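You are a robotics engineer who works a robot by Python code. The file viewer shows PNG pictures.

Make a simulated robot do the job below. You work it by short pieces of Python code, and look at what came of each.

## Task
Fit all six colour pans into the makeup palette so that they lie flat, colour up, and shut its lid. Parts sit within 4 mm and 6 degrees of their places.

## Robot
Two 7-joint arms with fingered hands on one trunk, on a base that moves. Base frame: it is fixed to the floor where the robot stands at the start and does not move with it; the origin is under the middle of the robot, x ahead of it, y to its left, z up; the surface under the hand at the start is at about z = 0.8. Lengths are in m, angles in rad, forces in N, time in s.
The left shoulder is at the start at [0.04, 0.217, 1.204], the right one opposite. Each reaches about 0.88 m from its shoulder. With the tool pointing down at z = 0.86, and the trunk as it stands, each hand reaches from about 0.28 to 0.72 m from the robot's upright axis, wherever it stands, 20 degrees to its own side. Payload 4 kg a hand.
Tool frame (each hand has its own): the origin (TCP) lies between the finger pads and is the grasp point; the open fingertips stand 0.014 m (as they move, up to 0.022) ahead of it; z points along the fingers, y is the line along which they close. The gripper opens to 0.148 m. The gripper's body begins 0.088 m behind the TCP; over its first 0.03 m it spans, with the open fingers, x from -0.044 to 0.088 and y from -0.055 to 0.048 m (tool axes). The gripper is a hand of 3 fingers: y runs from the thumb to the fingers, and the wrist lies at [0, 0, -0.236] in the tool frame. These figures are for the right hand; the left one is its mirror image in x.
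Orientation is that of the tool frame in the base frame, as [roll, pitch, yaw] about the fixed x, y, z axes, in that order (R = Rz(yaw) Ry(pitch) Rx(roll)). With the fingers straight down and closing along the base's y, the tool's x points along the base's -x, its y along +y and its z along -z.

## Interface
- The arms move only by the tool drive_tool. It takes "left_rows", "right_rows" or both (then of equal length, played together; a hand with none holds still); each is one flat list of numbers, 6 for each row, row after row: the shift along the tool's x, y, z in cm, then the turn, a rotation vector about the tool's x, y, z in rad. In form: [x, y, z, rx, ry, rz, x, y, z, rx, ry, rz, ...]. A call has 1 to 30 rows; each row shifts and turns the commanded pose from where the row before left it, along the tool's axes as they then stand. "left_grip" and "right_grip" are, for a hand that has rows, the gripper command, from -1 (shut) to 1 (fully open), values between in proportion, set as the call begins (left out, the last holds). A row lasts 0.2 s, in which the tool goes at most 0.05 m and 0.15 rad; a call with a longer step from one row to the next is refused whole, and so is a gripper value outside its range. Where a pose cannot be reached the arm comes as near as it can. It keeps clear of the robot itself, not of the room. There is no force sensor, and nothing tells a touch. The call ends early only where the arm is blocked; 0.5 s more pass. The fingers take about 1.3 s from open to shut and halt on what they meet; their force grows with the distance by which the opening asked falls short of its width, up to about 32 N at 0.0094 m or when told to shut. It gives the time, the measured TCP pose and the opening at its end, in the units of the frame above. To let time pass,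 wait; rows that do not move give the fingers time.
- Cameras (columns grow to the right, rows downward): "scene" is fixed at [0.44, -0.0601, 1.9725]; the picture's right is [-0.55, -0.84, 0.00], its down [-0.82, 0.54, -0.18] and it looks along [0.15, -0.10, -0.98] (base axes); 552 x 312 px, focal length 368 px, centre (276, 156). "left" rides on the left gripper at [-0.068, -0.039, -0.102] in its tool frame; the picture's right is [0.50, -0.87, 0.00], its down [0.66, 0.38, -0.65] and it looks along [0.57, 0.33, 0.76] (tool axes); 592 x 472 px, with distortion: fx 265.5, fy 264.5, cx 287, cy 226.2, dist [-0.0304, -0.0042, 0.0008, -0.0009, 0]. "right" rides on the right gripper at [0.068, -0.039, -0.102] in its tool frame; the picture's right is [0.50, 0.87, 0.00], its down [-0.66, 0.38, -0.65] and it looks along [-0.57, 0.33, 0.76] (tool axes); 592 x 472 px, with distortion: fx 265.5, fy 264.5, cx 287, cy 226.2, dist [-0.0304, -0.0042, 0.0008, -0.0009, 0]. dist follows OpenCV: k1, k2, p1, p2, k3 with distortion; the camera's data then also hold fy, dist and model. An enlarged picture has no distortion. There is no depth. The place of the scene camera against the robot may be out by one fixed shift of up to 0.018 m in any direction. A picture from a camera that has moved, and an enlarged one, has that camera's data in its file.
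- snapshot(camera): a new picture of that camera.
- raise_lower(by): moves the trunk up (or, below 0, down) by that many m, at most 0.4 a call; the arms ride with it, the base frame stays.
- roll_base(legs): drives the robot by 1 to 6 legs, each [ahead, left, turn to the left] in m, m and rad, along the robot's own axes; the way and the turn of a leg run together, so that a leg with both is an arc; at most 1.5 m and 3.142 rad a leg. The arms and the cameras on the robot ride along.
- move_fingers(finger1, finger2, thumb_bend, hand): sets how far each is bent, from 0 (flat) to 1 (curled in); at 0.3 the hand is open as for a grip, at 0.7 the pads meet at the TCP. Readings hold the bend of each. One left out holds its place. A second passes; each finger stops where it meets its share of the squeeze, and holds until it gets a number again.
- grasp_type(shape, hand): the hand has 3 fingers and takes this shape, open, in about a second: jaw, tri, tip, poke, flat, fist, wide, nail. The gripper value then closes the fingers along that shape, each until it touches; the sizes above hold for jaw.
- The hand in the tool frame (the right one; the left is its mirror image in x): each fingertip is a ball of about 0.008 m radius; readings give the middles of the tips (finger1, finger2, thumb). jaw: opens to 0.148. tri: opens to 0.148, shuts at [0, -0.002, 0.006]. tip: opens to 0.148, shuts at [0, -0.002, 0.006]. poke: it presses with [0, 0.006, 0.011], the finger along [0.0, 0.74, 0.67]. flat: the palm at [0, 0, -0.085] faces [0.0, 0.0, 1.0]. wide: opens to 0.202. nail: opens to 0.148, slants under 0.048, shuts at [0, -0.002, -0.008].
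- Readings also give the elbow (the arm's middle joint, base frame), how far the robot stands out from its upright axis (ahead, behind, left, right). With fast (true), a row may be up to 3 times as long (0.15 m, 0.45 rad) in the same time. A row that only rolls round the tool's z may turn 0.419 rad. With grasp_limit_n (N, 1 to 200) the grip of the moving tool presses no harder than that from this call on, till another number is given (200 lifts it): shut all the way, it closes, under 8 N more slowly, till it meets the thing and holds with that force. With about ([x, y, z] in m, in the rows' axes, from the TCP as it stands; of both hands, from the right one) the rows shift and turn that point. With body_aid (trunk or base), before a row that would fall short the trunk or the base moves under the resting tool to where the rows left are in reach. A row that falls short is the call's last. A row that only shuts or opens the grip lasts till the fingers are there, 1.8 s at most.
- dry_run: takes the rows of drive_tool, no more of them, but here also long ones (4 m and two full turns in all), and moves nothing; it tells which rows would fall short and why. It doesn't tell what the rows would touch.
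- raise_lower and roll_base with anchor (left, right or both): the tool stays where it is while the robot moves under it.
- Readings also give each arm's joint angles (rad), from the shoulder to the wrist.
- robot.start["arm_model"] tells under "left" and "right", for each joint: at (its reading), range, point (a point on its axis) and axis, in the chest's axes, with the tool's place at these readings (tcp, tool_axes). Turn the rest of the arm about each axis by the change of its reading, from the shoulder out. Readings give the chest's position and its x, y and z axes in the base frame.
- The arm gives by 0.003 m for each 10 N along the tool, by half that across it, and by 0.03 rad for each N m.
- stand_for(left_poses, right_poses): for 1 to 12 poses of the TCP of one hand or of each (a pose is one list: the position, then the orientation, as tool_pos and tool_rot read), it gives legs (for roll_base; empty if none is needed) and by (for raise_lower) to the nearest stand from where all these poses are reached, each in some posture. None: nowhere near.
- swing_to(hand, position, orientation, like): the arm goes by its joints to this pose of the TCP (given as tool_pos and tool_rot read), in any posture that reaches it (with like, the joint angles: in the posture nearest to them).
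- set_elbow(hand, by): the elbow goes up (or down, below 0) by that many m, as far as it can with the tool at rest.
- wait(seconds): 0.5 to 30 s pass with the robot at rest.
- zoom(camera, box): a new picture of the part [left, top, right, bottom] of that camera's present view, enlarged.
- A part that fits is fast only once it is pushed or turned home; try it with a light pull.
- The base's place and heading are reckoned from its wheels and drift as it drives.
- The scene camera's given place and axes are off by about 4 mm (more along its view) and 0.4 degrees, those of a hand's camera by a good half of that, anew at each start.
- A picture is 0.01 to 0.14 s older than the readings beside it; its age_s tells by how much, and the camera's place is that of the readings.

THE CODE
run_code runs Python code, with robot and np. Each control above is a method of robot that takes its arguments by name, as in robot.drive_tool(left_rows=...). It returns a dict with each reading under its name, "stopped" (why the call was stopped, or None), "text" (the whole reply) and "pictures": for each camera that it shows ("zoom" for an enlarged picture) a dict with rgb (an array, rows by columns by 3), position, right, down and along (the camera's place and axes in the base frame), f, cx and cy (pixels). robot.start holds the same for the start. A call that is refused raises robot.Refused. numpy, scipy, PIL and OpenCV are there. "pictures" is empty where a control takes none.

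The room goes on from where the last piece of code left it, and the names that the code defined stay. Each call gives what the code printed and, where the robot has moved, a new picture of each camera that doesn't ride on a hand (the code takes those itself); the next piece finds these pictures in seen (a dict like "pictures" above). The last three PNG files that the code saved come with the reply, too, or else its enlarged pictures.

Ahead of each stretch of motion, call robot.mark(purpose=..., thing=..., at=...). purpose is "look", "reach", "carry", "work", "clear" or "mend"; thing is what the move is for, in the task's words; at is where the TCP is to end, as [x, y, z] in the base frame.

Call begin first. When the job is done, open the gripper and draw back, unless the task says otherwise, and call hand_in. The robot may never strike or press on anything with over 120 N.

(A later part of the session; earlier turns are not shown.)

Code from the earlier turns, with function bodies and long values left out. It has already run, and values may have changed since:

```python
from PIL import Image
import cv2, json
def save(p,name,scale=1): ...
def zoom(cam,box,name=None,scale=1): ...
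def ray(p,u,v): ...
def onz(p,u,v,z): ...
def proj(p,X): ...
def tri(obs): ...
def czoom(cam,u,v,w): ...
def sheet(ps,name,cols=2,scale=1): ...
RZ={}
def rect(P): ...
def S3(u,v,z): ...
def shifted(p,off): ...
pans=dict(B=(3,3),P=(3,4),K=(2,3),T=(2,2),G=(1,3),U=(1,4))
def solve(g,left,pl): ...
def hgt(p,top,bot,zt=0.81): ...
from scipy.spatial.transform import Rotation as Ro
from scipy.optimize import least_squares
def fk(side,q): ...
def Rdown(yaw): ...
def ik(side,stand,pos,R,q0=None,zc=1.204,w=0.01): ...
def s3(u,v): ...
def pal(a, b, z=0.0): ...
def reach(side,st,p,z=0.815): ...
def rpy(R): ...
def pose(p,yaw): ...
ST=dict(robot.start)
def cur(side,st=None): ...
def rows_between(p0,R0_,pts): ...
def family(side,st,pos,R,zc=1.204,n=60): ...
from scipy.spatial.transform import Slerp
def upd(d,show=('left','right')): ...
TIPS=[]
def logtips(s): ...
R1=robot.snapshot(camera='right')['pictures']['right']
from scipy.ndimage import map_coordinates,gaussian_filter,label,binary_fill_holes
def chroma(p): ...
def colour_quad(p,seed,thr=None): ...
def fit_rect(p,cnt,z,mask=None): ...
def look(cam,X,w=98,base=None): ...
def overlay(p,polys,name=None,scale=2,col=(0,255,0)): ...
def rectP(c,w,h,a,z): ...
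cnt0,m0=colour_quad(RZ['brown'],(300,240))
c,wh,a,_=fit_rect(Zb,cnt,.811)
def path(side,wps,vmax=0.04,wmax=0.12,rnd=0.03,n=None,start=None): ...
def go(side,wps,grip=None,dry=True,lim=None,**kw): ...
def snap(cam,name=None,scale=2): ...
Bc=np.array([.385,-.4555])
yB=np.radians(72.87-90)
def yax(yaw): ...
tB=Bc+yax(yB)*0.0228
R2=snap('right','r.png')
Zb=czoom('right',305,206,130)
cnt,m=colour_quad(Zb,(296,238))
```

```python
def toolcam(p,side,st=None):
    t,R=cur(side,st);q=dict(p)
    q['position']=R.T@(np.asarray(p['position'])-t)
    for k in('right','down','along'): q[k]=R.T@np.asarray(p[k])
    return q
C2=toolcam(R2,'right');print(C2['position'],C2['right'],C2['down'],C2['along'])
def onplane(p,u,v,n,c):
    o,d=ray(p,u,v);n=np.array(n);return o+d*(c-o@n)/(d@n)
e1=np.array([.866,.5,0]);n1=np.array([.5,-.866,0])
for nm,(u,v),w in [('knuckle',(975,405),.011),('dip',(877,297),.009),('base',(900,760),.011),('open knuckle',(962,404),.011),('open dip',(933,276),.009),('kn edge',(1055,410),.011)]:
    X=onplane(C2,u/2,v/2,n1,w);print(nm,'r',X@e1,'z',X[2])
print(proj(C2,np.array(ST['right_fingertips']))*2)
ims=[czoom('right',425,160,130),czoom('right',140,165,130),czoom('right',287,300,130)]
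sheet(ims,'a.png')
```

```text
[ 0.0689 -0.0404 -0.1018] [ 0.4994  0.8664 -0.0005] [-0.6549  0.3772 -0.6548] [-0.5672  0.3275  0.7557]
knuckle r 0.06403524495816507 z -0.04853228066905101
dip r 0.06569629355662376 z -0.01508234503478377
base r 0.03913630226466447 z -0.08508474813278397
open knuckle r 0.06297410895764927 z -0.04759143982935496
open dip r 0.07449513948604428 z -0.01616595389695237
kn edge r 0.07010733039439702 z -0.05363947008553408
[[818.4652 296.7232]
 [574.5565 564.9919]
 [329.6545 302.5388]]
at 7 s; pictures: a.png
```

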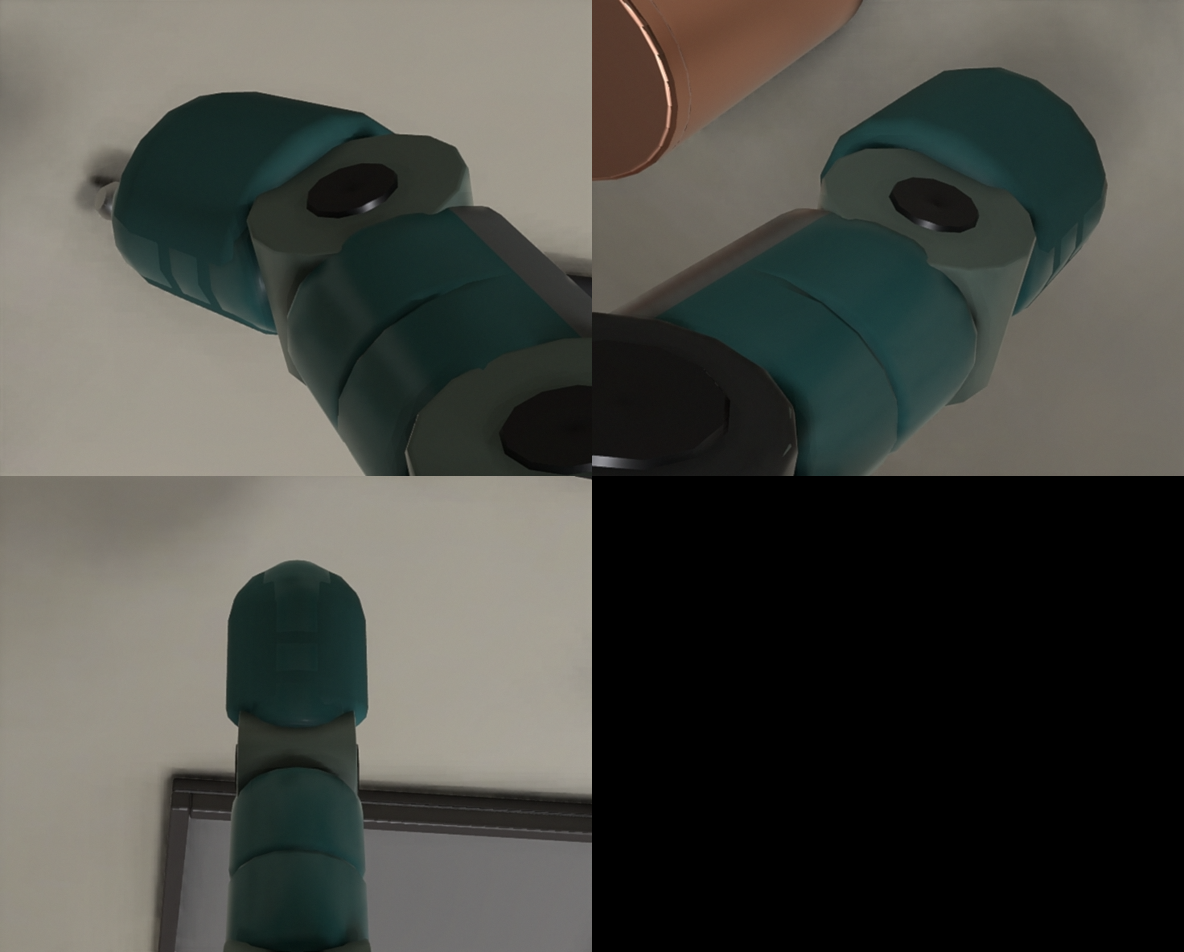

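```python
print('thick',hgt(Zb,(441/2,126/2),(437/2,57/2),.811),hgt(Zb,(1039/2,418/2),(1013/2,338/2),.811))
def b_of(r): return float(0.3+(0.082-r)/0.185)
def fingers(side,rf=None,rt=None,r2=None):
    a={}
    if rf is not None: a['finger1']=b_of(rf);a['finger2']=b_of(rf if r2 is None else r2)
    if rt is not None: a['thumb_bend']=b_of(rt)
    d=upd(robot.move_fingers(hand=side,**a),(side,));logtips(side);return d
Bc=np.array([.4232,-.4137]);yB=np.radians(74.58)
tB=Bc+yax(yB)*0.0228
robot.mark(purpose='reach',thing='brown colour pan',at=[*tB,.8153])
fingers('right',rf=.033)
go('right',[([*tB,.84],Rdown(yB))],wmax=.14)
R3=snap('right','r.png')
```

```text
thick 10.347922123646992 11.022537181585633
right t 7.7 p [ 0.3898 -0.4323  0.8601] yaw -16.9 z-axis [-0.0005 -0.0015 -1.    ] gap 0.0695 bend [0.56, 0.56, 0.43] 
   tips [[0.0303, 0.0169, 0.0064], [-0.0302, 0.017, 0.0061], [-0.0009, -0.0612, 0.0058]] q [1.29, 1.326, -1.613, 1.932, -2.21, 1.548, 2.046] elbow [0.1488, -0.5648, 1.1783]
right t 10.8 p [ 0.4012 -0.4082  0.839 ] yaw 74.0 z-axis [-0.0048  0.0035 -1.    ] gap 0.0694 bend [0.56, 0.56, 0.43] 
   tips [[0.0301, 0.0171, 0.006], [-0.0285, 0.0166, 0.0062], [-0.0009, -0.0612, 0.0058]] q [1.386, 1.243, -1.784, 1.911, -2.183, 1.456, 0.567] elbow [0.1839, -0.5549, 1.1793]
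at 11 s; pictures: scene, r.png
```

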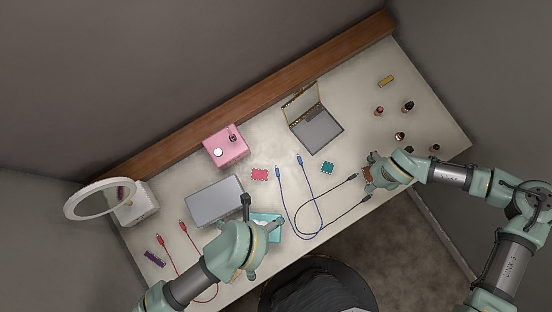

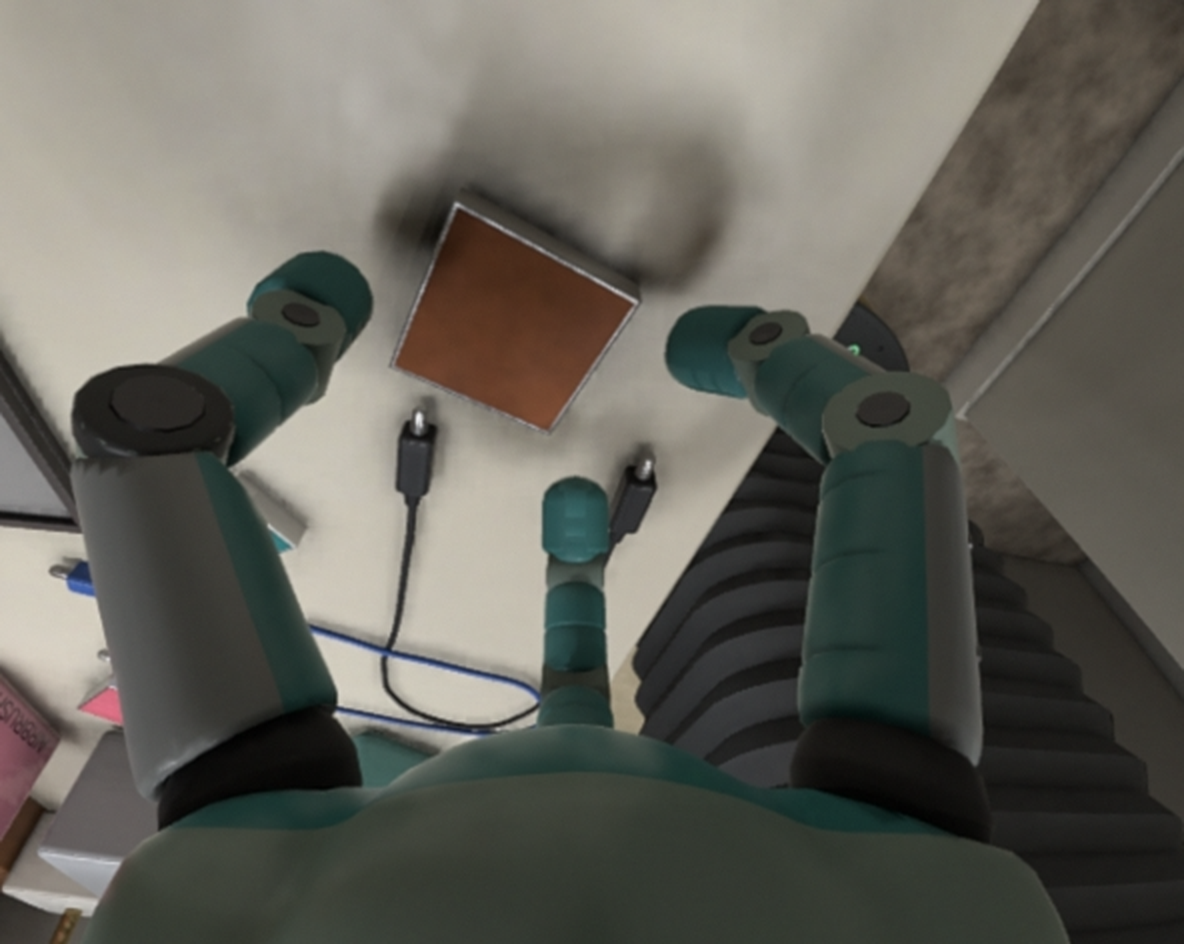

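```python
def measure(cam,X,z,w=170,thr=None,name=None,size=None):
    Z=look(cam,[X[0],X[1],z],w)
    cnt,m=colour_quad(Z,proj(Z,[X[0],X[1],z])[0],thr)
    c,wh,a,res=fit_rect(Z,cnt,z)
    if name: overlay(Z,[rectP(c,wh[0]+3.1,wh[1]+3.1,a,z)],name)
    print('centre',c,'size',wh,'angle %.2f res %.2f'%(a,res))
    return c,wh,a,Z,cnt
c,wh,a,Z,cnt=measure('right',Bc,.811)
t,R=cur('right');print('in tool',R.T@(np.r_[c,.811]-t))
```

```text
centre [ 0.4204 -0.4121] size [48.9952 49.0703] angle 74.52 res 0.04
in tool [-0.0014 -0.0197  0.0279]
at 11 s; pictures: 065_zoom.png
```

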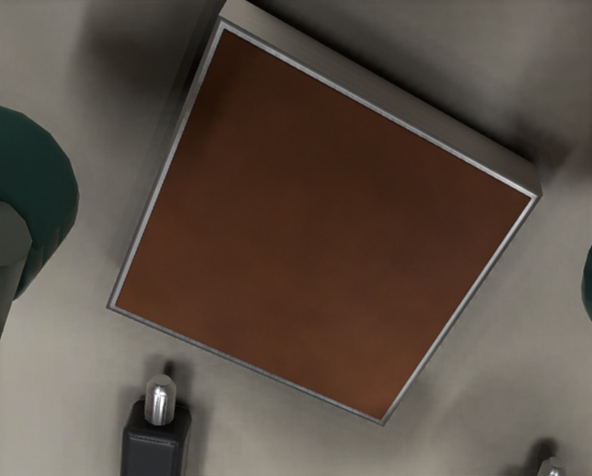

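```python
Bc=np.array([.4208,-.4132]);yB=np.radians(74.55)
tB=Bc+yax(yB)*0.0225
go('right',[([*tB,.8153],Rdown(yB))],vmax=.015)
R4=snap('right','r.png')
c,wh,a,Z,cnt=measure('right',Bc,.811,w=220,name='a.png')
t,R=cur('right');print('in tool',R.T@(np.r_[c,.811]-t))
```

```text
right t 11.9 p [ 0.3998 -0.4065  0.817 ] yaw 74.6 z-axis [ 0.0032 -0.0019 -1.    ] gap 0.0694 bend [0.56, 0.56, 0.43] 
   tips [[0.0301, 0.0171, 0.006], [-0.0285, 0.0166, 0.0062], [-0.0009, -0.0612, 0.0058]] q [1.328, 1.227, -1.789, 1.892, -2.204, 1.389, 0.599] elbow [0.1843, -0.5515, 1.1653]
centre [ 0.4199 -0.4134] size [48.3906 48.5313] angle 74.62 res 0.05
in tool [ 0.0013 -0.0212  0.0061]
at 12 s; pictures: scene, r.png, a.png
```

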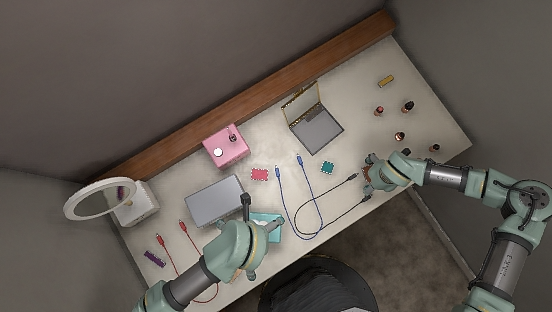

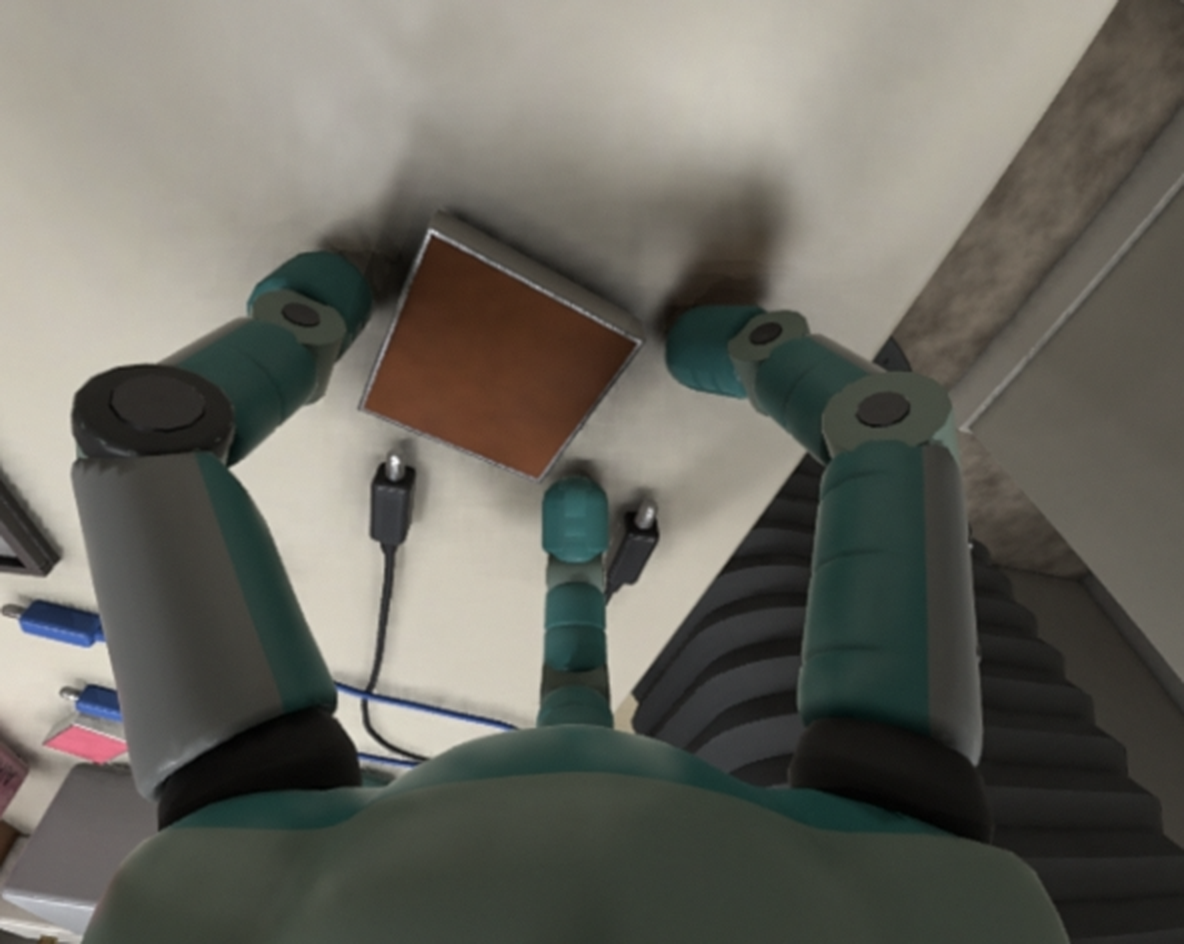

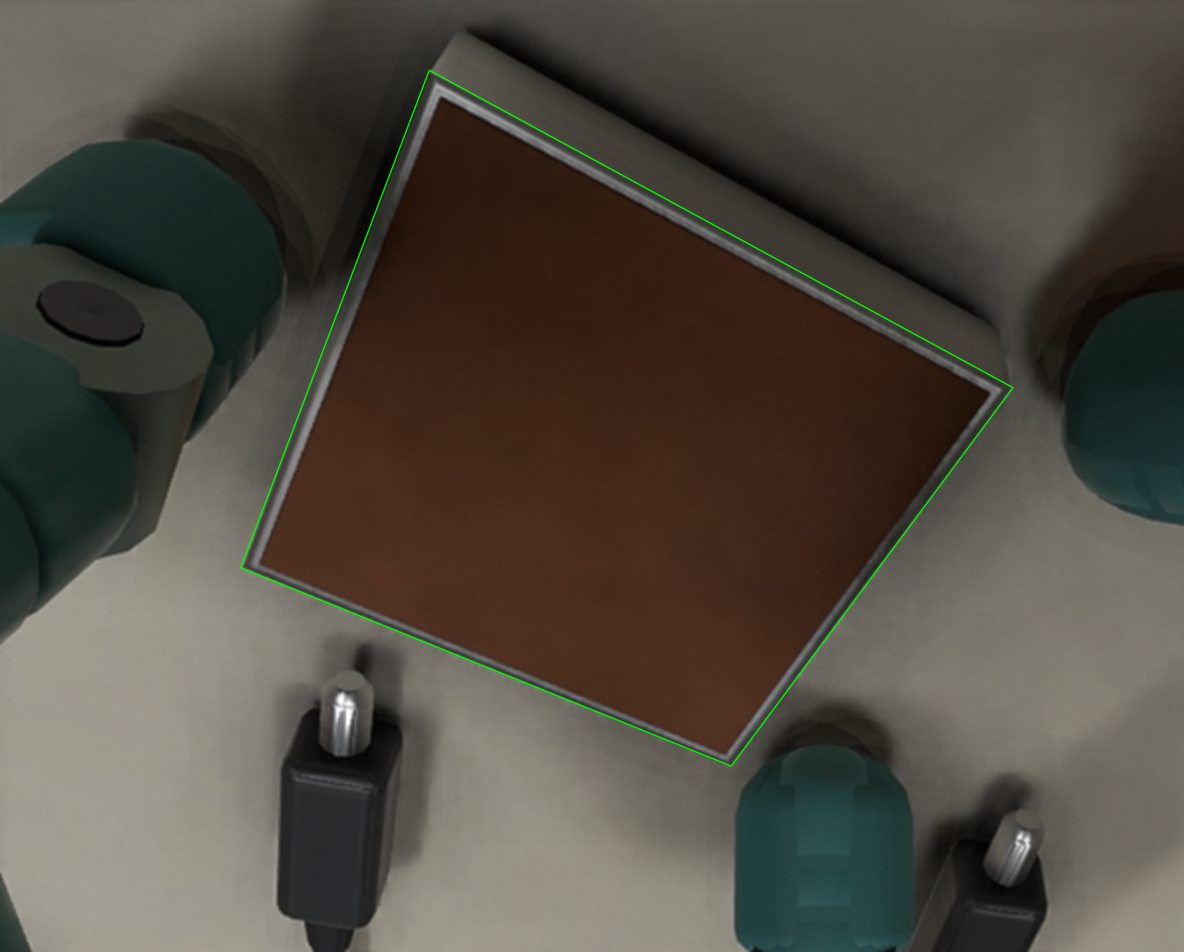

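```python
C4=toolcam(R4,'right');print(C4['position'],C4['right'],C4['down'],C4['along'])
def camtool(p,side):
    q=dict(p);s=1 if side=='right' else -1
    q['position']=np.array([.068*s,-.039,-.102])
    al=np.array([-.5672*s,.3275,.7557]);rt=np.array([.5,.866*s,0]);al/=np.linalg.norm(al);rt-=al*(al@rt);rt/=np.linalg.norm(rt)
    q['along']=al;q['right']=rt;q['down']=np.cross(al,rt);return q
def rays(p,uv):
    uv=np.asarray(uv,float)
    if p.get('dist') is not None and np.any(np.asarray(p['dist'])!=0):
        return np.array([ray(p,u,v)[1] for u,v in uv])
    d=np.asarray(p['along'])+np.outer((uv[:,0]-p['cx'])/p['f'],p['right'])+np.outer((uv[:,1]-p['cy'])/p.get('fy',p['f']),p['down'])
    return d
def pnp(p,cnt,wh,x0,tilt=True):
    D=rays(p,cnt);o=np.asarray(p['position'])*1000
    def f(x):
        R=Ro.from_euler('zxy',[x[3],x[4],x[5]]).as_matrix();n=R[:,2];c=x[:3]
        P=(o+D*(((c-o)@n)/(D@n))[:,None]-c)@R
        r=np.maximum(np.abs(P[:,0])-wh[0]/2,np.abs(P[:,1])-wh[1]/2)
        return np.r_[r,(0 if tilt else 1e3)*x[4:6]]
    s=least_squares(f,x0,loss='cauchy',f_scale=.1)
    x=s.x;return np.r_[x[:3],np.degrees(x[3:])],np.median(np.abs(s.fun))
print(pnp(camtool(Z,'right'),cnt,(49.4,49.4),[1,-21,7,0,0,0]))
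print(pnp(camtool(Z,'right'),cnt,(49.4,49.4),[1,-21,7,0,0,0],False))
Zf=czoom('right',287,245,98);Zg=czoom('right',175,145,98);Zh=czoom('right',345,170,98);sheet([Zf,Zg,Zh],'a.png')
```

```text
[ 0.07   -0.0394 -0.1003] [ 0.5003  0.8658 -0.0031] [-0.6546  0.376  -0.6559] [-0.5668  0.3301  0.755 ]
(array([ -2.0471, -20.9102,   6.3048,  -0.0807,  -0.1303,   0.1718]), np.float64(0.04676457906476017))
(array([ -2.0297, -20.9038,   6.2763,  -0.0384,  -0.0015,   0.1902]), np.float64(0.047104424299497794))
at 12 s; pictures: a.png
```

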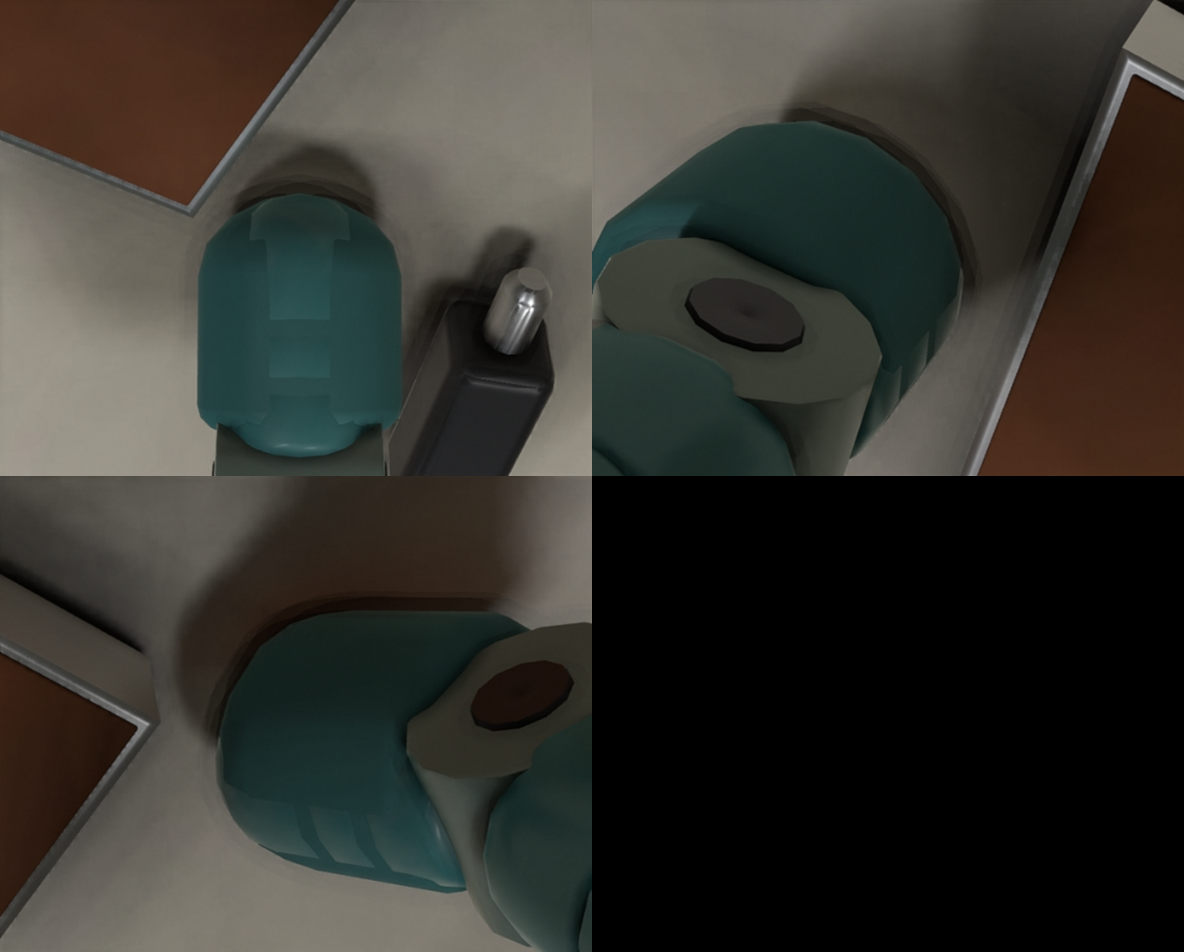

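```python
def rel(side,*rows,grip=None,lim=None):
    a={side+'_rows':[float(x) for r_ in rows for x in (list(np.array(r_[:3])/10)+list(np.radians(r_[3:6]) if len(r_)>3 else [0,0,0]))]}  # mm, deg
    if grip is not None: a[side+'_grip']=grip
    if lim is not None: a['grasp_limit_n']=lim
    return upd(robot.drive_tool(**a),(side,))
def held(side,x0,wh,w=220,name=None,thr=None,tilt=True):
    base=camtool(snap(side),side)
    Z=look(side,np.array(x0[:3])/1000,w,base);Zt=camtool(Z,side)
    cnt,m=colour_quad(Z,proj(Zt,np.array(x0[:3])/1000)[0],thr)
    x,res=pnp(Zt,cnt,wh,list(x0[:3])+[np.radians(x0[3]) if len(x0)>3 else 0,0,0],tilt)
    print('pan in tool',x,'res %.2f'%res)
    if name:
        R=Ro.from_euler('zxy',np.radians(x[3:])).as_matrix()
        overlay(Zt,[[(x[:3]+R@[s*wh[0]/2,t*wh[1]/2,0])/1000 for s,t in((1,1),(-1,1),(-1,-1),(1,-1))]],name)
    return x
rel('right',(-1.5,1,2.5),lim=12)
x=held('right',(0,-22,4),(49.4,49.4))
fingers('right',rf=.0215,rt=.052)
x=held('right',(0,-22,4),(49.4,49.4),w=260,name='a.png')
```

```text
right t 12.3 p [ 0.3993 -0.4062  0.815 ] yaw 74.6 z-axis [ 0.0032 -0.0019 -1.    ] gap 0.0695 bend [0.56, 0.56, 0.43] 
   tips [[0.0307, 0.0172, 0.0056], [-0.0285, 0.0166, 0.0062], [-0.0009, -0.0612, 0.0058]] q [1.325, 1.225, -1.789, 1.892, -2.206, 1.388, 0.602] elbow [0.1829, -0.5497, 1.1673]
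pan in tool [ -1.208  -21.2274   5.3712  -0.0553  -0.1266   0.2029] res 0.05
right t 13.3 p [ 0.3988 -0.4062  0.8153] yaw 74.6 z-axis [ 0.0025 -0.0007 -1.    ] gap 0.0594 bend [0.56, 0.57, 0.46] 
   tips [[0.0285, 0.0157, 0.0069], [-0.0269, 0.0161, 0.0064], [0.0003, -0.0528, 0.0064]] q [1.326, 1.223, -1.787, 1.89, -2.203, 1.391, 0.597] elbow [0.1864, -0.5475, 1.1677]
pan in tool [ -0.6739 -15.8015   7.047   -0.7319  -0.1154   0.1465] res 0.06
at 13 s; pictures: scene, a.png
```

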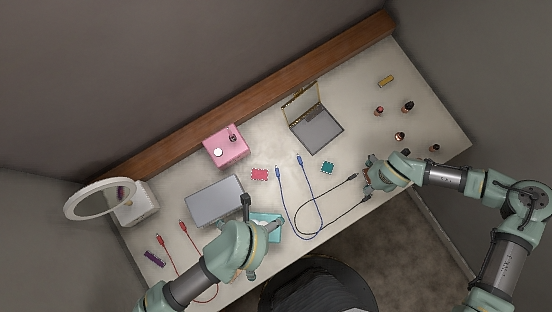

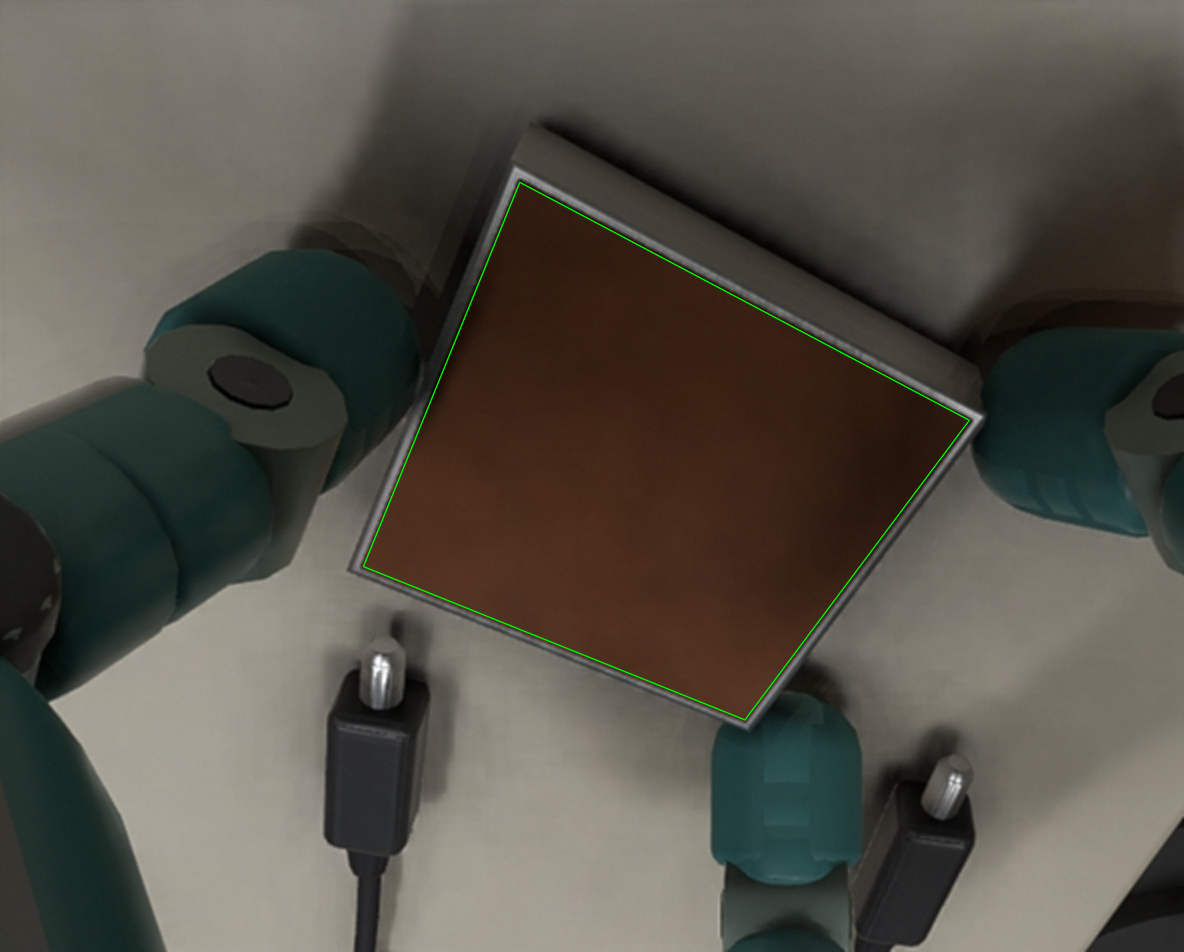

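```python
x=held('right',(0,-16,7),(49.4,49.4),w=260)
R5=snap('right')
def tip_contours(p,tips,side,rad=.0135):
    a=np.asarray(p['rgb']).astype(float)
    up=cv2.resize(a,None,fx=4,fy=4,interpolation=cv2.INTER_CUBIC)
    teal=(up[...,1]-up[...,0])/(up.sum(2)+30)
    m=(teal>0.075).astype('uint8')
    cs=np.vstack([c[:,0,:] for c in cv2.findContours(m,cv2.RETR_LIST,cv2.CHAIN_APPROX_NONE)[0] if len(c)>200]).astype(float)
    cs=(cs+.5)/4-.5
    C=camtool(p,side);out=[]
    for t in tips:
        uv=proj(C,t)[0];near=cs[np.linalg.norm(cs-uv,axis=1)<45]
        D=rays(C,near);o=C['position'];s=(np.array(t)-o)@D.T;Q=o+D*s[:,None]-t
        rr=np.hypot(t[0],t[1]);e=np.array([t[0],t[1],0])/rr
        ang=np.interp(rr,[.02,.033,.061,.082],[-.65,-.55,-.2,.3])
        ax=e*np.sin(ang)+np.array([0,0,np.cos(ang)])
        k=(np.linalg.norm(Q,axis=1)<rad)&(np.linalg.norm(Q,axis=1)>.005)&(Q@ax>0.0015)
        out.append((np.array(t),D[k],near[k]))
    return out
sets=[(R1,[[.071,.041,.006],[-.071,.041,.006],[0,-.082,.006]]),(R2,[[0.0531,0.0303,0.006],[-0.0535,0.0308,0.006],[0,-0.0612,0.006]]),(R3,[[0.0298,0.0171,0.006],[-0.0298,0.0171,0.006],[0,-0.0612,0.006]])]
obs=[];ims=[]
for p,tp in sets:
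    o_=tip_contours(p,np.array(tp),'right');obs+=o_
    im=cv2.resize(np.asarray(p['rgb']).astype('uint8'),None,fx=2,fy=2)
    for t,D,uv in o_:
        for u,v in uv: im[int(v*2+1),int(u*2+1)]=(255,0,0)
    ims.append(im[180:640,120:1040])
Image.fromarray(np.vstack(ims)).save('a.png')
def f(x):
    o=np.array([.068,-.039,-.102])+x[:3]/1000;Rr=Ro.from_rotvec(x[4:7]/100)
    r_=[]
    for t,D,uv in obs:
        D=Rr.apply(D);r_.append((np.linalg.norm(np.cross(t-o,D),axis=1)*1000-x[3])*np.sqrt(10/max(len(D),1)))
    return np.r_[np.concatenate(r_),x[4:7]*2]
s=least_squares(f,[0,0,0,9,0,0,0]);print(s.x,np.std(s.fun))
```

```text
pan in tool [ -0.6259 -15.8153   6.9823  -0.7169  -0.0981   0.151 ] res 0.05
[ 0.7639 -0.667  -0.3037  8.635   0.1917  0.2687 -0.0193] 0.1113793276621114
at 13 s; pictures: a.png
```

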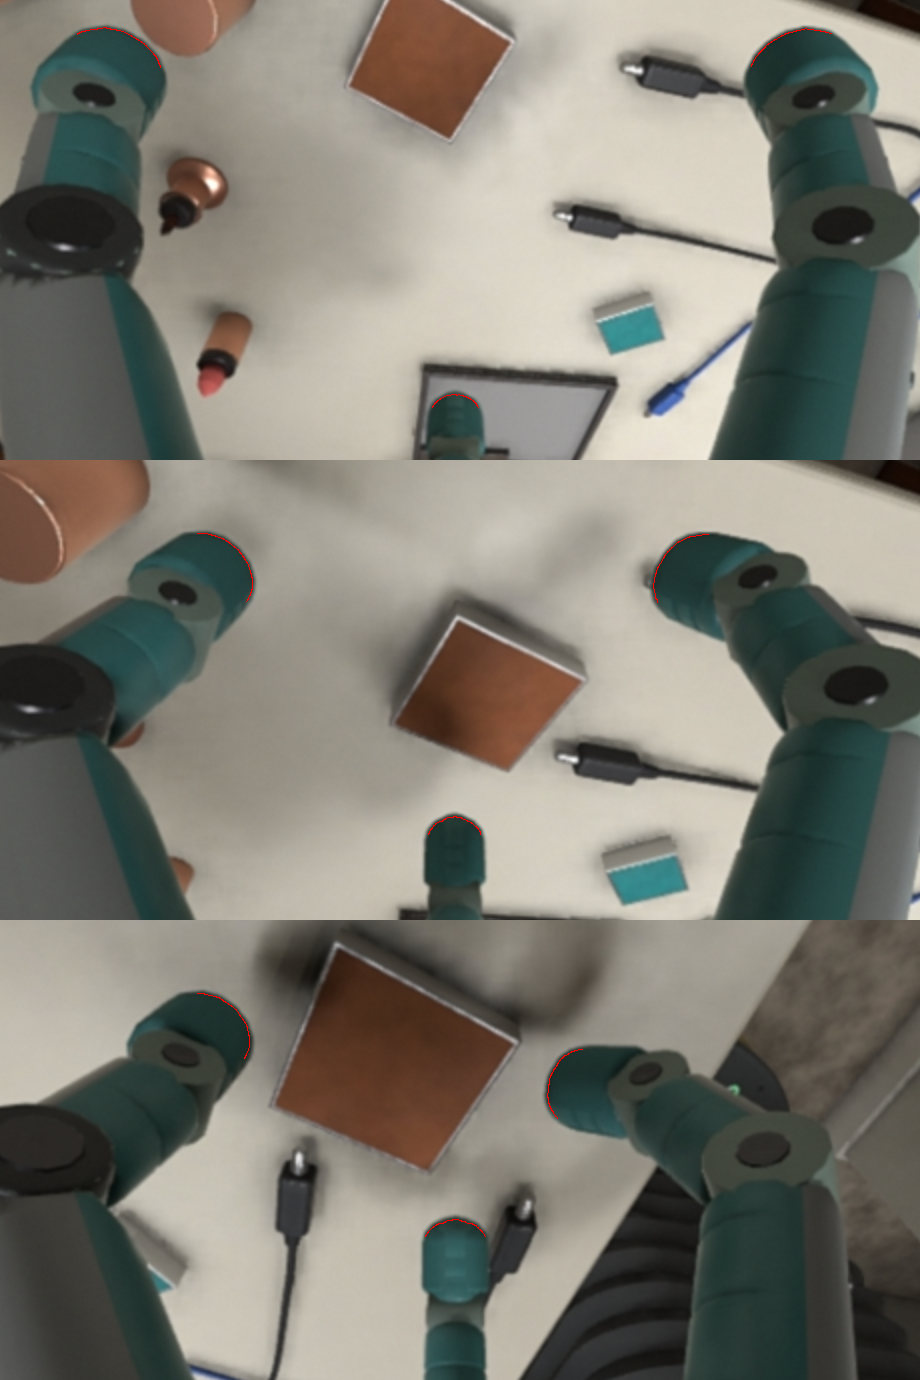

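```python
CAL={'right':(np.array([.76,-.67,-.3])/1000,np.array([.0019,.0027,0])),'left':(np.zeros(3),np.zeros(3))}
_camtool0=camtool
def camtool(p,side):
    q=_camtool0(p,side);dt,rv=CAL[side];Rr=Ro.from_rotvec(rv)
    q['position']=q['position']+dt
    for k in('right','down','along'): q[k]=Rr.apply(q[k])
    return q
fingers('right',rt=.047)
x=held('right',(0,-16,7),(49.4,49.4),w=260)
robot.mark(purpose='carry',thing='brown colour pan',at=[.399,-.406,.86])
rel('right',(0,0,-6),(0,0,-15),(0,0,-22))
x=held('right',(0,-16,7),(49.4,49.4),w=260,name='a.png')
```

```text
right t 14.8 p [ 0.3993 -0.4062  0.8155] yaw 74.6 z-axis [ 0.0022 -0.0017 -1.    ] gap 0.058 bend [0.56, 0.57, 0.46] 
   tips [[0.0289, 0.0161, 0.0082], [-0.0272, 0.0164, 0.0079], [-0.0001, -0.0515, 0.0051]] q [1.328, 1.222, -1.787, 1.89, -2.204, 1.393, 0.599] elbow [0.1864, -0.5475, 1.1677]
pan in tool [  0.6943 -15.7309   6.8661  -1.0578   0.529    0.2474] res 0.06
right t 16.0 p [ 0.3997 -0.4063  0.8575] yaw 74.6 z-axis [ 0.0035 -0.001  -1.    ] gap 0.0558 bend [0.56, 0.57, 0.48] 
   tips [[0.0289, 0.0161, 0.0082], [-0.0272, 0.0164, 0.0079], [0.0011, -0.0499, 0.0059]] q [1.408, 1.262, -1.761, 1.951, -2.196, 1.506, 0.555] elbow [0.1758, -0.5523, 1.183]
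pan in tool [ 35.7551 -18.7634 -59.7319   1.3135  22.1527   7.2697] res 3.61
at 16 s; pictures: scene, a.png
```

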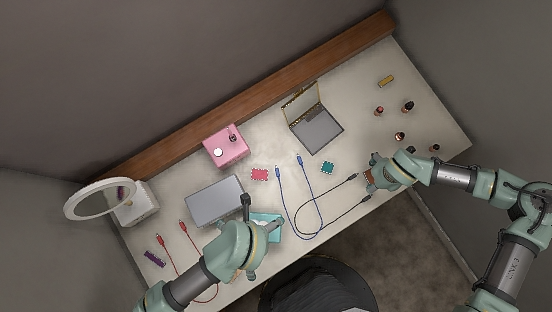

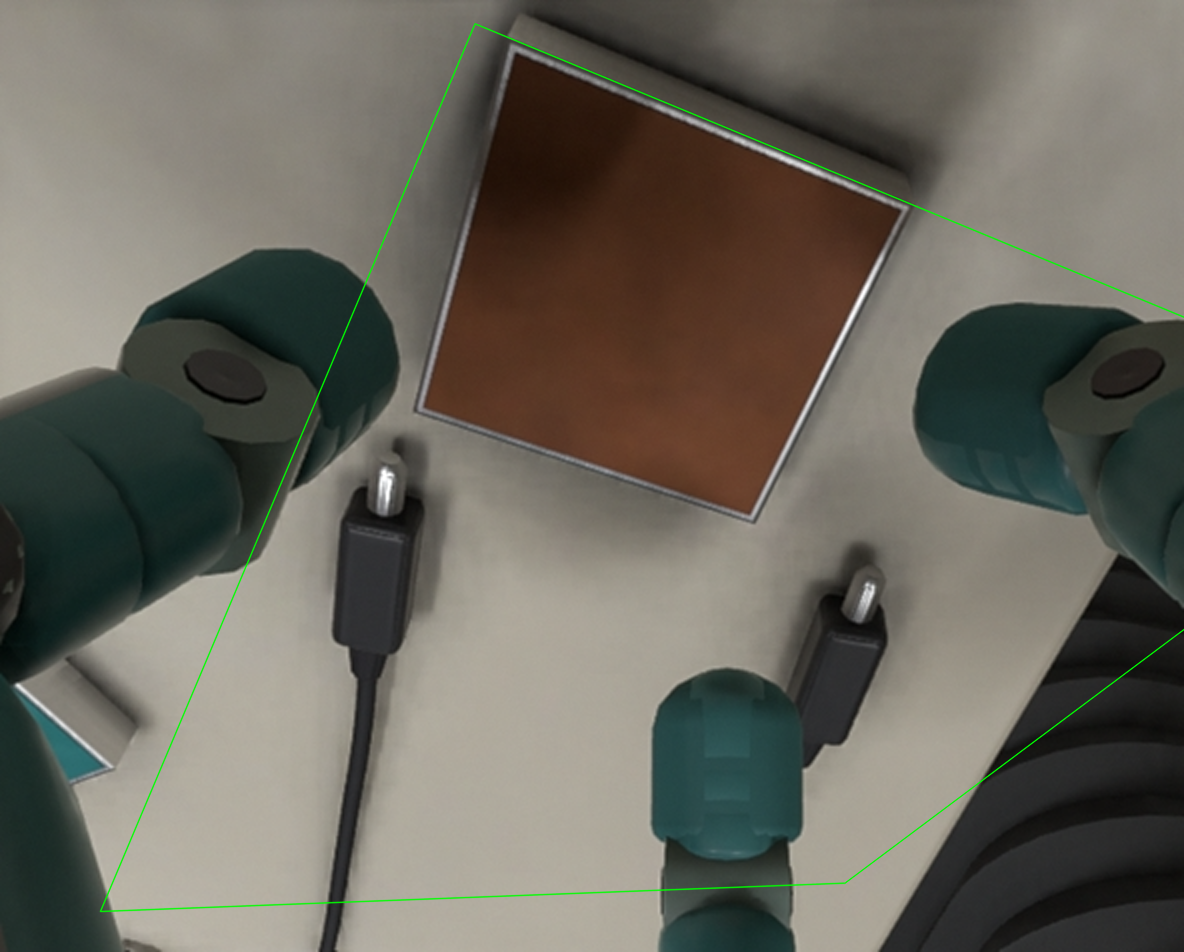

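```python
R6=snap('right')
c,wh,a,Z,cnt=measure('right',[.42,-.413],.81,w=150)
Zt=camtool(Z,'right')
x,res=pnp(Zt,cnt,(49.4,49.4),[0,-16,49,-.1,0,0]);print(x,res)
Rp=Ro.from_euler('zxy',np.radians(x[3:])).as_matrix()
def pt(s,t,h=0,w=52.5): return (x[:3]+Rp@[s*w/2,t*w/2,h])/1000
# brightness profiles across the edges, in mm on the top plane
g=np.asarray(Z['rgb']).astype(float)
import matplotlib;matplotlib.use('Agg');import matplotlib.pyplot as plt
fig,ax=plt.subplots(3,2,figsize=(12,10));ax=ax.ravel()
for k,(n,t_) in enumerate([((1,0),(0,1)),((-1,0),(0,1)),((0,1),(1,0)),((0,-1),(1,0))]):
    ds=np.arange(22,31,.05);prof=0
    for s in np.linspace(-15,15,15):
        P=[(x[:3]+Rp@np.r_[np.array(n)*d_+np.array(t_)*s,0])/1000 for d_ in ds];uv=proj(Zt,np.array(P))
        prof=prof+np.array([map_coordinates(g[...,c_],[uv[:,1],uv[:,0]],order=1) for c_ in range(3)])/15
    ax[k].plot(ds,prof.T);ax[k].set_title(str(n));ax[k].grid()
for k,w_ in ((4,26.25),(5,26.0)):
    hs=np.arange(-2,16,.05);prof=0
    for s in np.linspace(-15,15,15):
        uv=proj(Zt,np.array([(x[:3]+Rp@[w_,s,h])/1000 for h in hs]))
        prof=prof+np.array([map_coordinates(g[...,c_],[uv[:,1],uv[:,0]],order=1) for c_ in range(3)])/15
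    ax[k].plot(hs,prof.T);ax[k].grid()
plt.savefig('b.png');save(Z,'a.png',2)
```

```text
centre [ 0.4101 -0.4112] size [49.6721 49.6642] angle 83.09 res 0.04
[  2.9868 -13.2428  45.4585  -8.5121  -0.2179   0.0263] 0.03970030020602522
Traceback (most recent call last):
  File "code27", line 10, in <module>
    import matplotlib;matplotlib.use('Agg');import matplotlib.pyplot as plt
    ^^^^^^^^^^^^^^^^^
ModuleNotFoundError: No module named 'matplotlib'
at 16 s; pictures: 094_zoom.png
```

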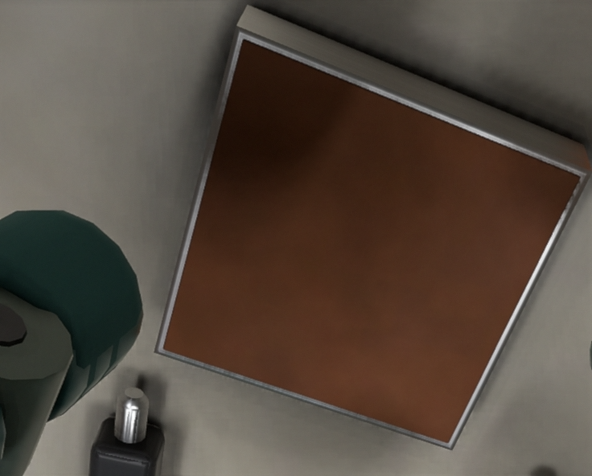

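```python
def rectify(Zt,O,e1,e2,r1,r2,ppm=12,grid=1):
    a=np.arange(r1[0],r1[1],1/ppm);b=np.arange(r2[0],r2[1],1/ppm)
    A_,B_=np.meshgrid(a,b)
    P=(np.array(O)+A_.reshape(-1,1)*np.array(e1)+B_.reshape(-1,1)*np.array(e2))/1000
    uv=proj(Zt,P).astype('float32')
    return cv2.remap(np.asarray(Zt['rgb']).astype('uint8'),uv[:,0].reshape(A_.shape),uv[:,1].reshape(A_.shape),cv2.INTER_CUBIC)
im=rectify(Zt,x[:3],Rp[:,0],Rp[:,1],(-32,32),(-32,32),16)
for v in (-26,26):
    k=int((v+32)*16);im[k,::6]=(0,255,0);im[::6,k]=(0,255,0)
Image.fromarray(im).save('a.png')
im=rectify(Zt,x[:3]+Rp[:,0]*26.1,Rp[:,1],Rp[:,2],(-32,32),(-3,17),18)
for v in (0,8,10,12):
    im[int((v+3)*18),::6]=(0,255,0)
Image.fromarray(im).save('b.png')
for nm,p,x0 in (('R3',R3,[-2,-20,28,0,0,0]),('R4',R4,[-2,-21,7,0,0,0]),('R6',R6,[3,-13,45,-.15,0,0]),('R2',R2,[-25,25,50,0,0,0]),('R1',R1,[0,-10,119,0,0,0])):
    C=camtool(p,'right');cn,m=colour_quad(p,proj(C,np.array(x0[:3])/1000)[0]);print(nm,pnp(C,cn,(49.0,49.0),x0))
```

```text
R3 (array([ -2.4501, -19.9019,  31.6798,  -0.7092,   0.2669,   0.592 ]), np.float64(0.13212257505949232))
R4 (array([ -1.5847, -21.8152,   7.3198,  -0.049 ,   0.0597,   0.9205]), np.float64(0.11961348258167348))
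R6 (array([  1.4802, -13.0528,  49.1652,  -8.5247,  -0.5895,   0.2909]), np.float64(0.1528602367724048))
R2 (array([-23.8933,  25.068 ,  49.5326,  30.2723, -32.4646, -73.8818]), np.float64(0.4264869015160393))
R1 (array([  -5.5364,  -10.2975,  126.5321,   -0.3793,  180.2167, -359.1577]), np.float64(0.17994235742196096))
at 16 s; pictures: a.png, b.png
```

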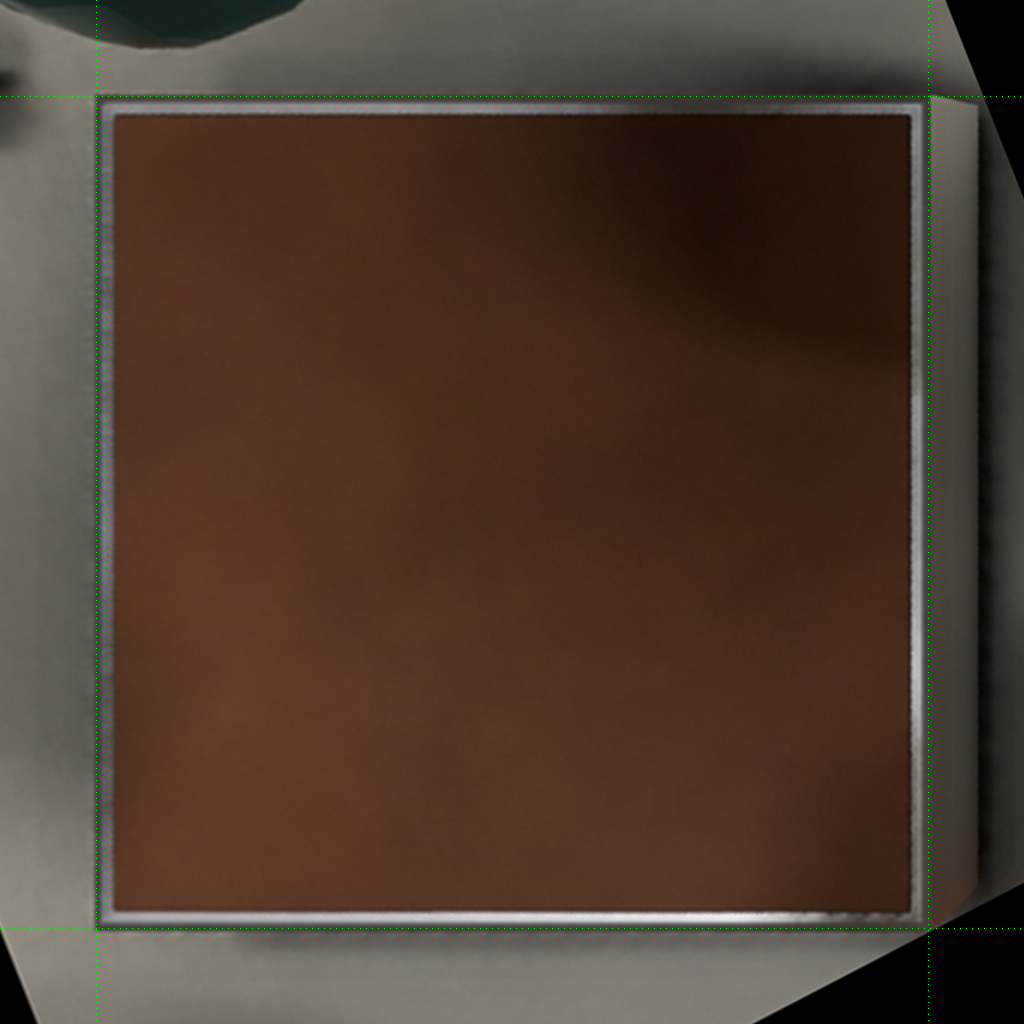

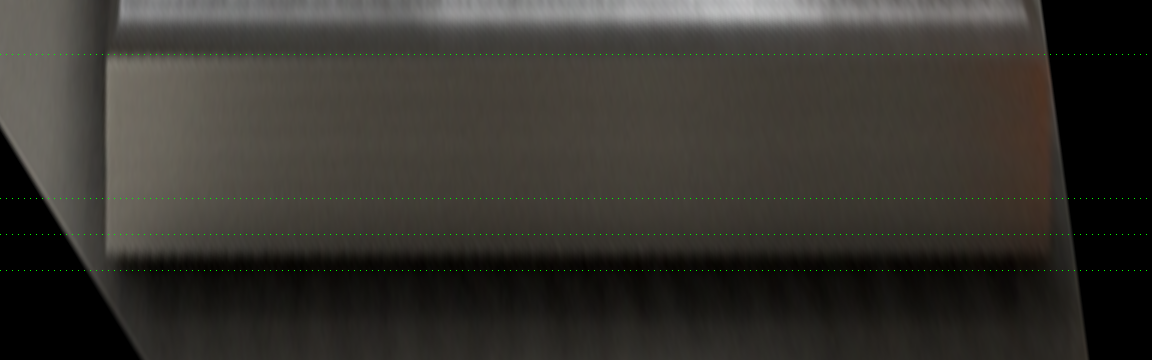

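```python
def refine(Zt,x,wh,tilt=True,win=.7,skip=.12):
    g=gaussian_filter(np.asarray(Zt['rgb']).astype(float),(.7,.7,0));H,W=g.shape[:2]
    for it in range(2):
        Rp=Ro.from_euler('zxy',np.radians(x[3:])).as_matrix();pts=[]
        for ax in (0,1):
            for sg in (1,-1):
                n=Rp[:,ax]*sg;t_=Rp[:,1-ax];ds=np.arange(-win,win,.02)
                for s in np.linspace(-.5+skip,.5-skip,max(8,int(wh[1-ax]/1.5)))*wh[1-ax]:
                    P=(x[:3]+np.outer(wh[ax]/2+ds,n)+t_*s)/1000;uv=proj(Zt,P)
                    if uv.min()<2 or uv[:,0].max()>W-3 or uv[:,1].max()>H-3: continue
                    pr=np.array([map_coordinates(g[...,c_],[uv[:,1],uv[:,0]],order=3,prefilter=False) for c_ in range(3)]).T
                    gr=np.linalg.norm(np.gradient(pr,axis=0),axis=1);k=gr.argmax()
                    if 2<k<len(ds)-3 and np.linalg.norm(pr[-1]-pr[0])>6: pts.append(uv[k])
        x,res=pnp(Zt,np.array(pts),wh,np.r_[x[:3],np.radians(x[3:])],tilt)
    return x,res,len(pts)
SIZE={n:(18*a-1.5,18*b-1.5) for n,(a,b) in pans.items()}
def held(side,x0,wh,w=220,name=None,thr=None,tilt=True):
    wh=np.array(wh)-2.4   # wh: outer size along tool x, y
    base=camtool(snap(side),side)
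    Z=look(side,np.array(x0[:3])/1000,w,base);Zt=camtool(Z,side)
    cnt,m=colour_quad(Z,proj(Zt,np.array(x0[:3])/1000)[0],thr)
    x,res=pnp(Zt,cnt,wh-.55,list(x0[:3])+[np.radians(x0[3]) if len(x0)>3 else 0,0,0],tilt)
    x,res,n=refine(Zt,x,wh,tilt)
    print('pan in tool',x,'res %.3f'%res,n)
    if name:
        R=Ro.from_euler('zxy',np.radians(x[3:])).as_matrix()
        overlay(Zt,[[(x[:3]+R@[s*(wh[0]+2.4)/2,t*(wh[1]+2.4)/2,0])/1000 for s,t in((1,1),(-1,1),(-1,-1),(1,-1))]],name)
    return x
for w in (170,220,260): x=held('right',(3,-13,46,-8.5),(52.5,52.5),w=w)
robot.mark(purpose='mend',thing='brown colour pan',at=[.384,-.408,.816])
fingers('right',rf=.021,rt=.066)
def aim(x,want):
    # tool shift (mm) and roll (deg) that bring the pan from x to want=(x,y,z,yaw) in the tool frame
    da=x[3]-want[3];Rz=Ro.from_euler('z',da,degrees=True).as_matrix()
    return x[:3]-Rz@np.array(want[:3],float),da
def relpath(side,legs,n=None,**kw):
    # legs: poses (shift mm, rotvec deg) relative to the present tool frame
    p0,R0_=np.zeros(3),np.eye(3)
    wps=[(np.array(s,float)/1000,Ro.from_rotvec(np.radians(r_ if np.ndim(r_) else [0,0,r_])).as_matrix()) for s,r_ in legs]
    grip=kw.pop('grip',None);lim=kw.pop('lim',None)
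    rows,_=path(side,wps,start=(p0,R0_),n=n,**kw)
    a={side+'_rows':rows}
    if grip is not None: a[side+'_grip']=grip
    if lim is not None: a['grasp_limit_n']=lim
    return upd(robot.drive_tool(**a),(side,))
z6=x[2]
s,da=aim(x,(0,-27,z6-41.0,0));print(s,da)
relpath('right',[((s[0],s[1],20),da),(s,da)],vmax=.015,rnd=.008,lim=6)
x=held('right',(0,-27,5),(52.5,52.5),w=240,name='a.png')
```

```text
pan in tool [  2.7561 -13.092   45.9759  -8.4866  -0.1034   0.0471] res 0.002 132
pan in tool [  2.7306 -13.1163  46.1043  -8.4587  -0.046    0.0638] res 0.015 132
pan in tool [  2.6915 -13.1075  46.2402  -8.4737  -0.0593   0.0597] res 0.018 132
right t 17.3 p [ 0.3996 -0.4063  0.8576] yaw 74.6 z-axis [ 0.0035 -0.001  -1.    ] gap 0.0661 bend [0.63, 0.63, 0.4] 
   tips [[0.0182, 0.0111, 0.0066], [-0.0184, 0.0101, 0.006], [-0.0002, -0.0676, 0.0064]] q [1.408, 1.26, -1.761, 1.951, -2.196, 1.508, 0.555] elbow [0.1762, -0.5557, 1.1835]
[ 6.67   13.5978 41.    ] -8.473665255418668
right t 19.0 p [ 0.3831 -0.4087  0.8164] yaw 83.5 z-axis [ 0.0042 -0.0035 -1.    ] gap 0.0679 bend [0.63, 0.63, 0.39] 
   tips [[0.0182, 0.0111, 0.0066], [-0.0184, 0.0101, 0.006], [-0.0004, -0.0695, 0.0064]] q [1.312, 1.267, -1.775, 1.95, -2.229, 1.4, 0.459] elbow [0.1707, -0.5579, 1.1645]
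pan in tool [  0.3037 -27.11     5.5907   0.3484  -0.0831   0.017 ] res 0.014 132
at 19 s; pictures: scene, a.png
```

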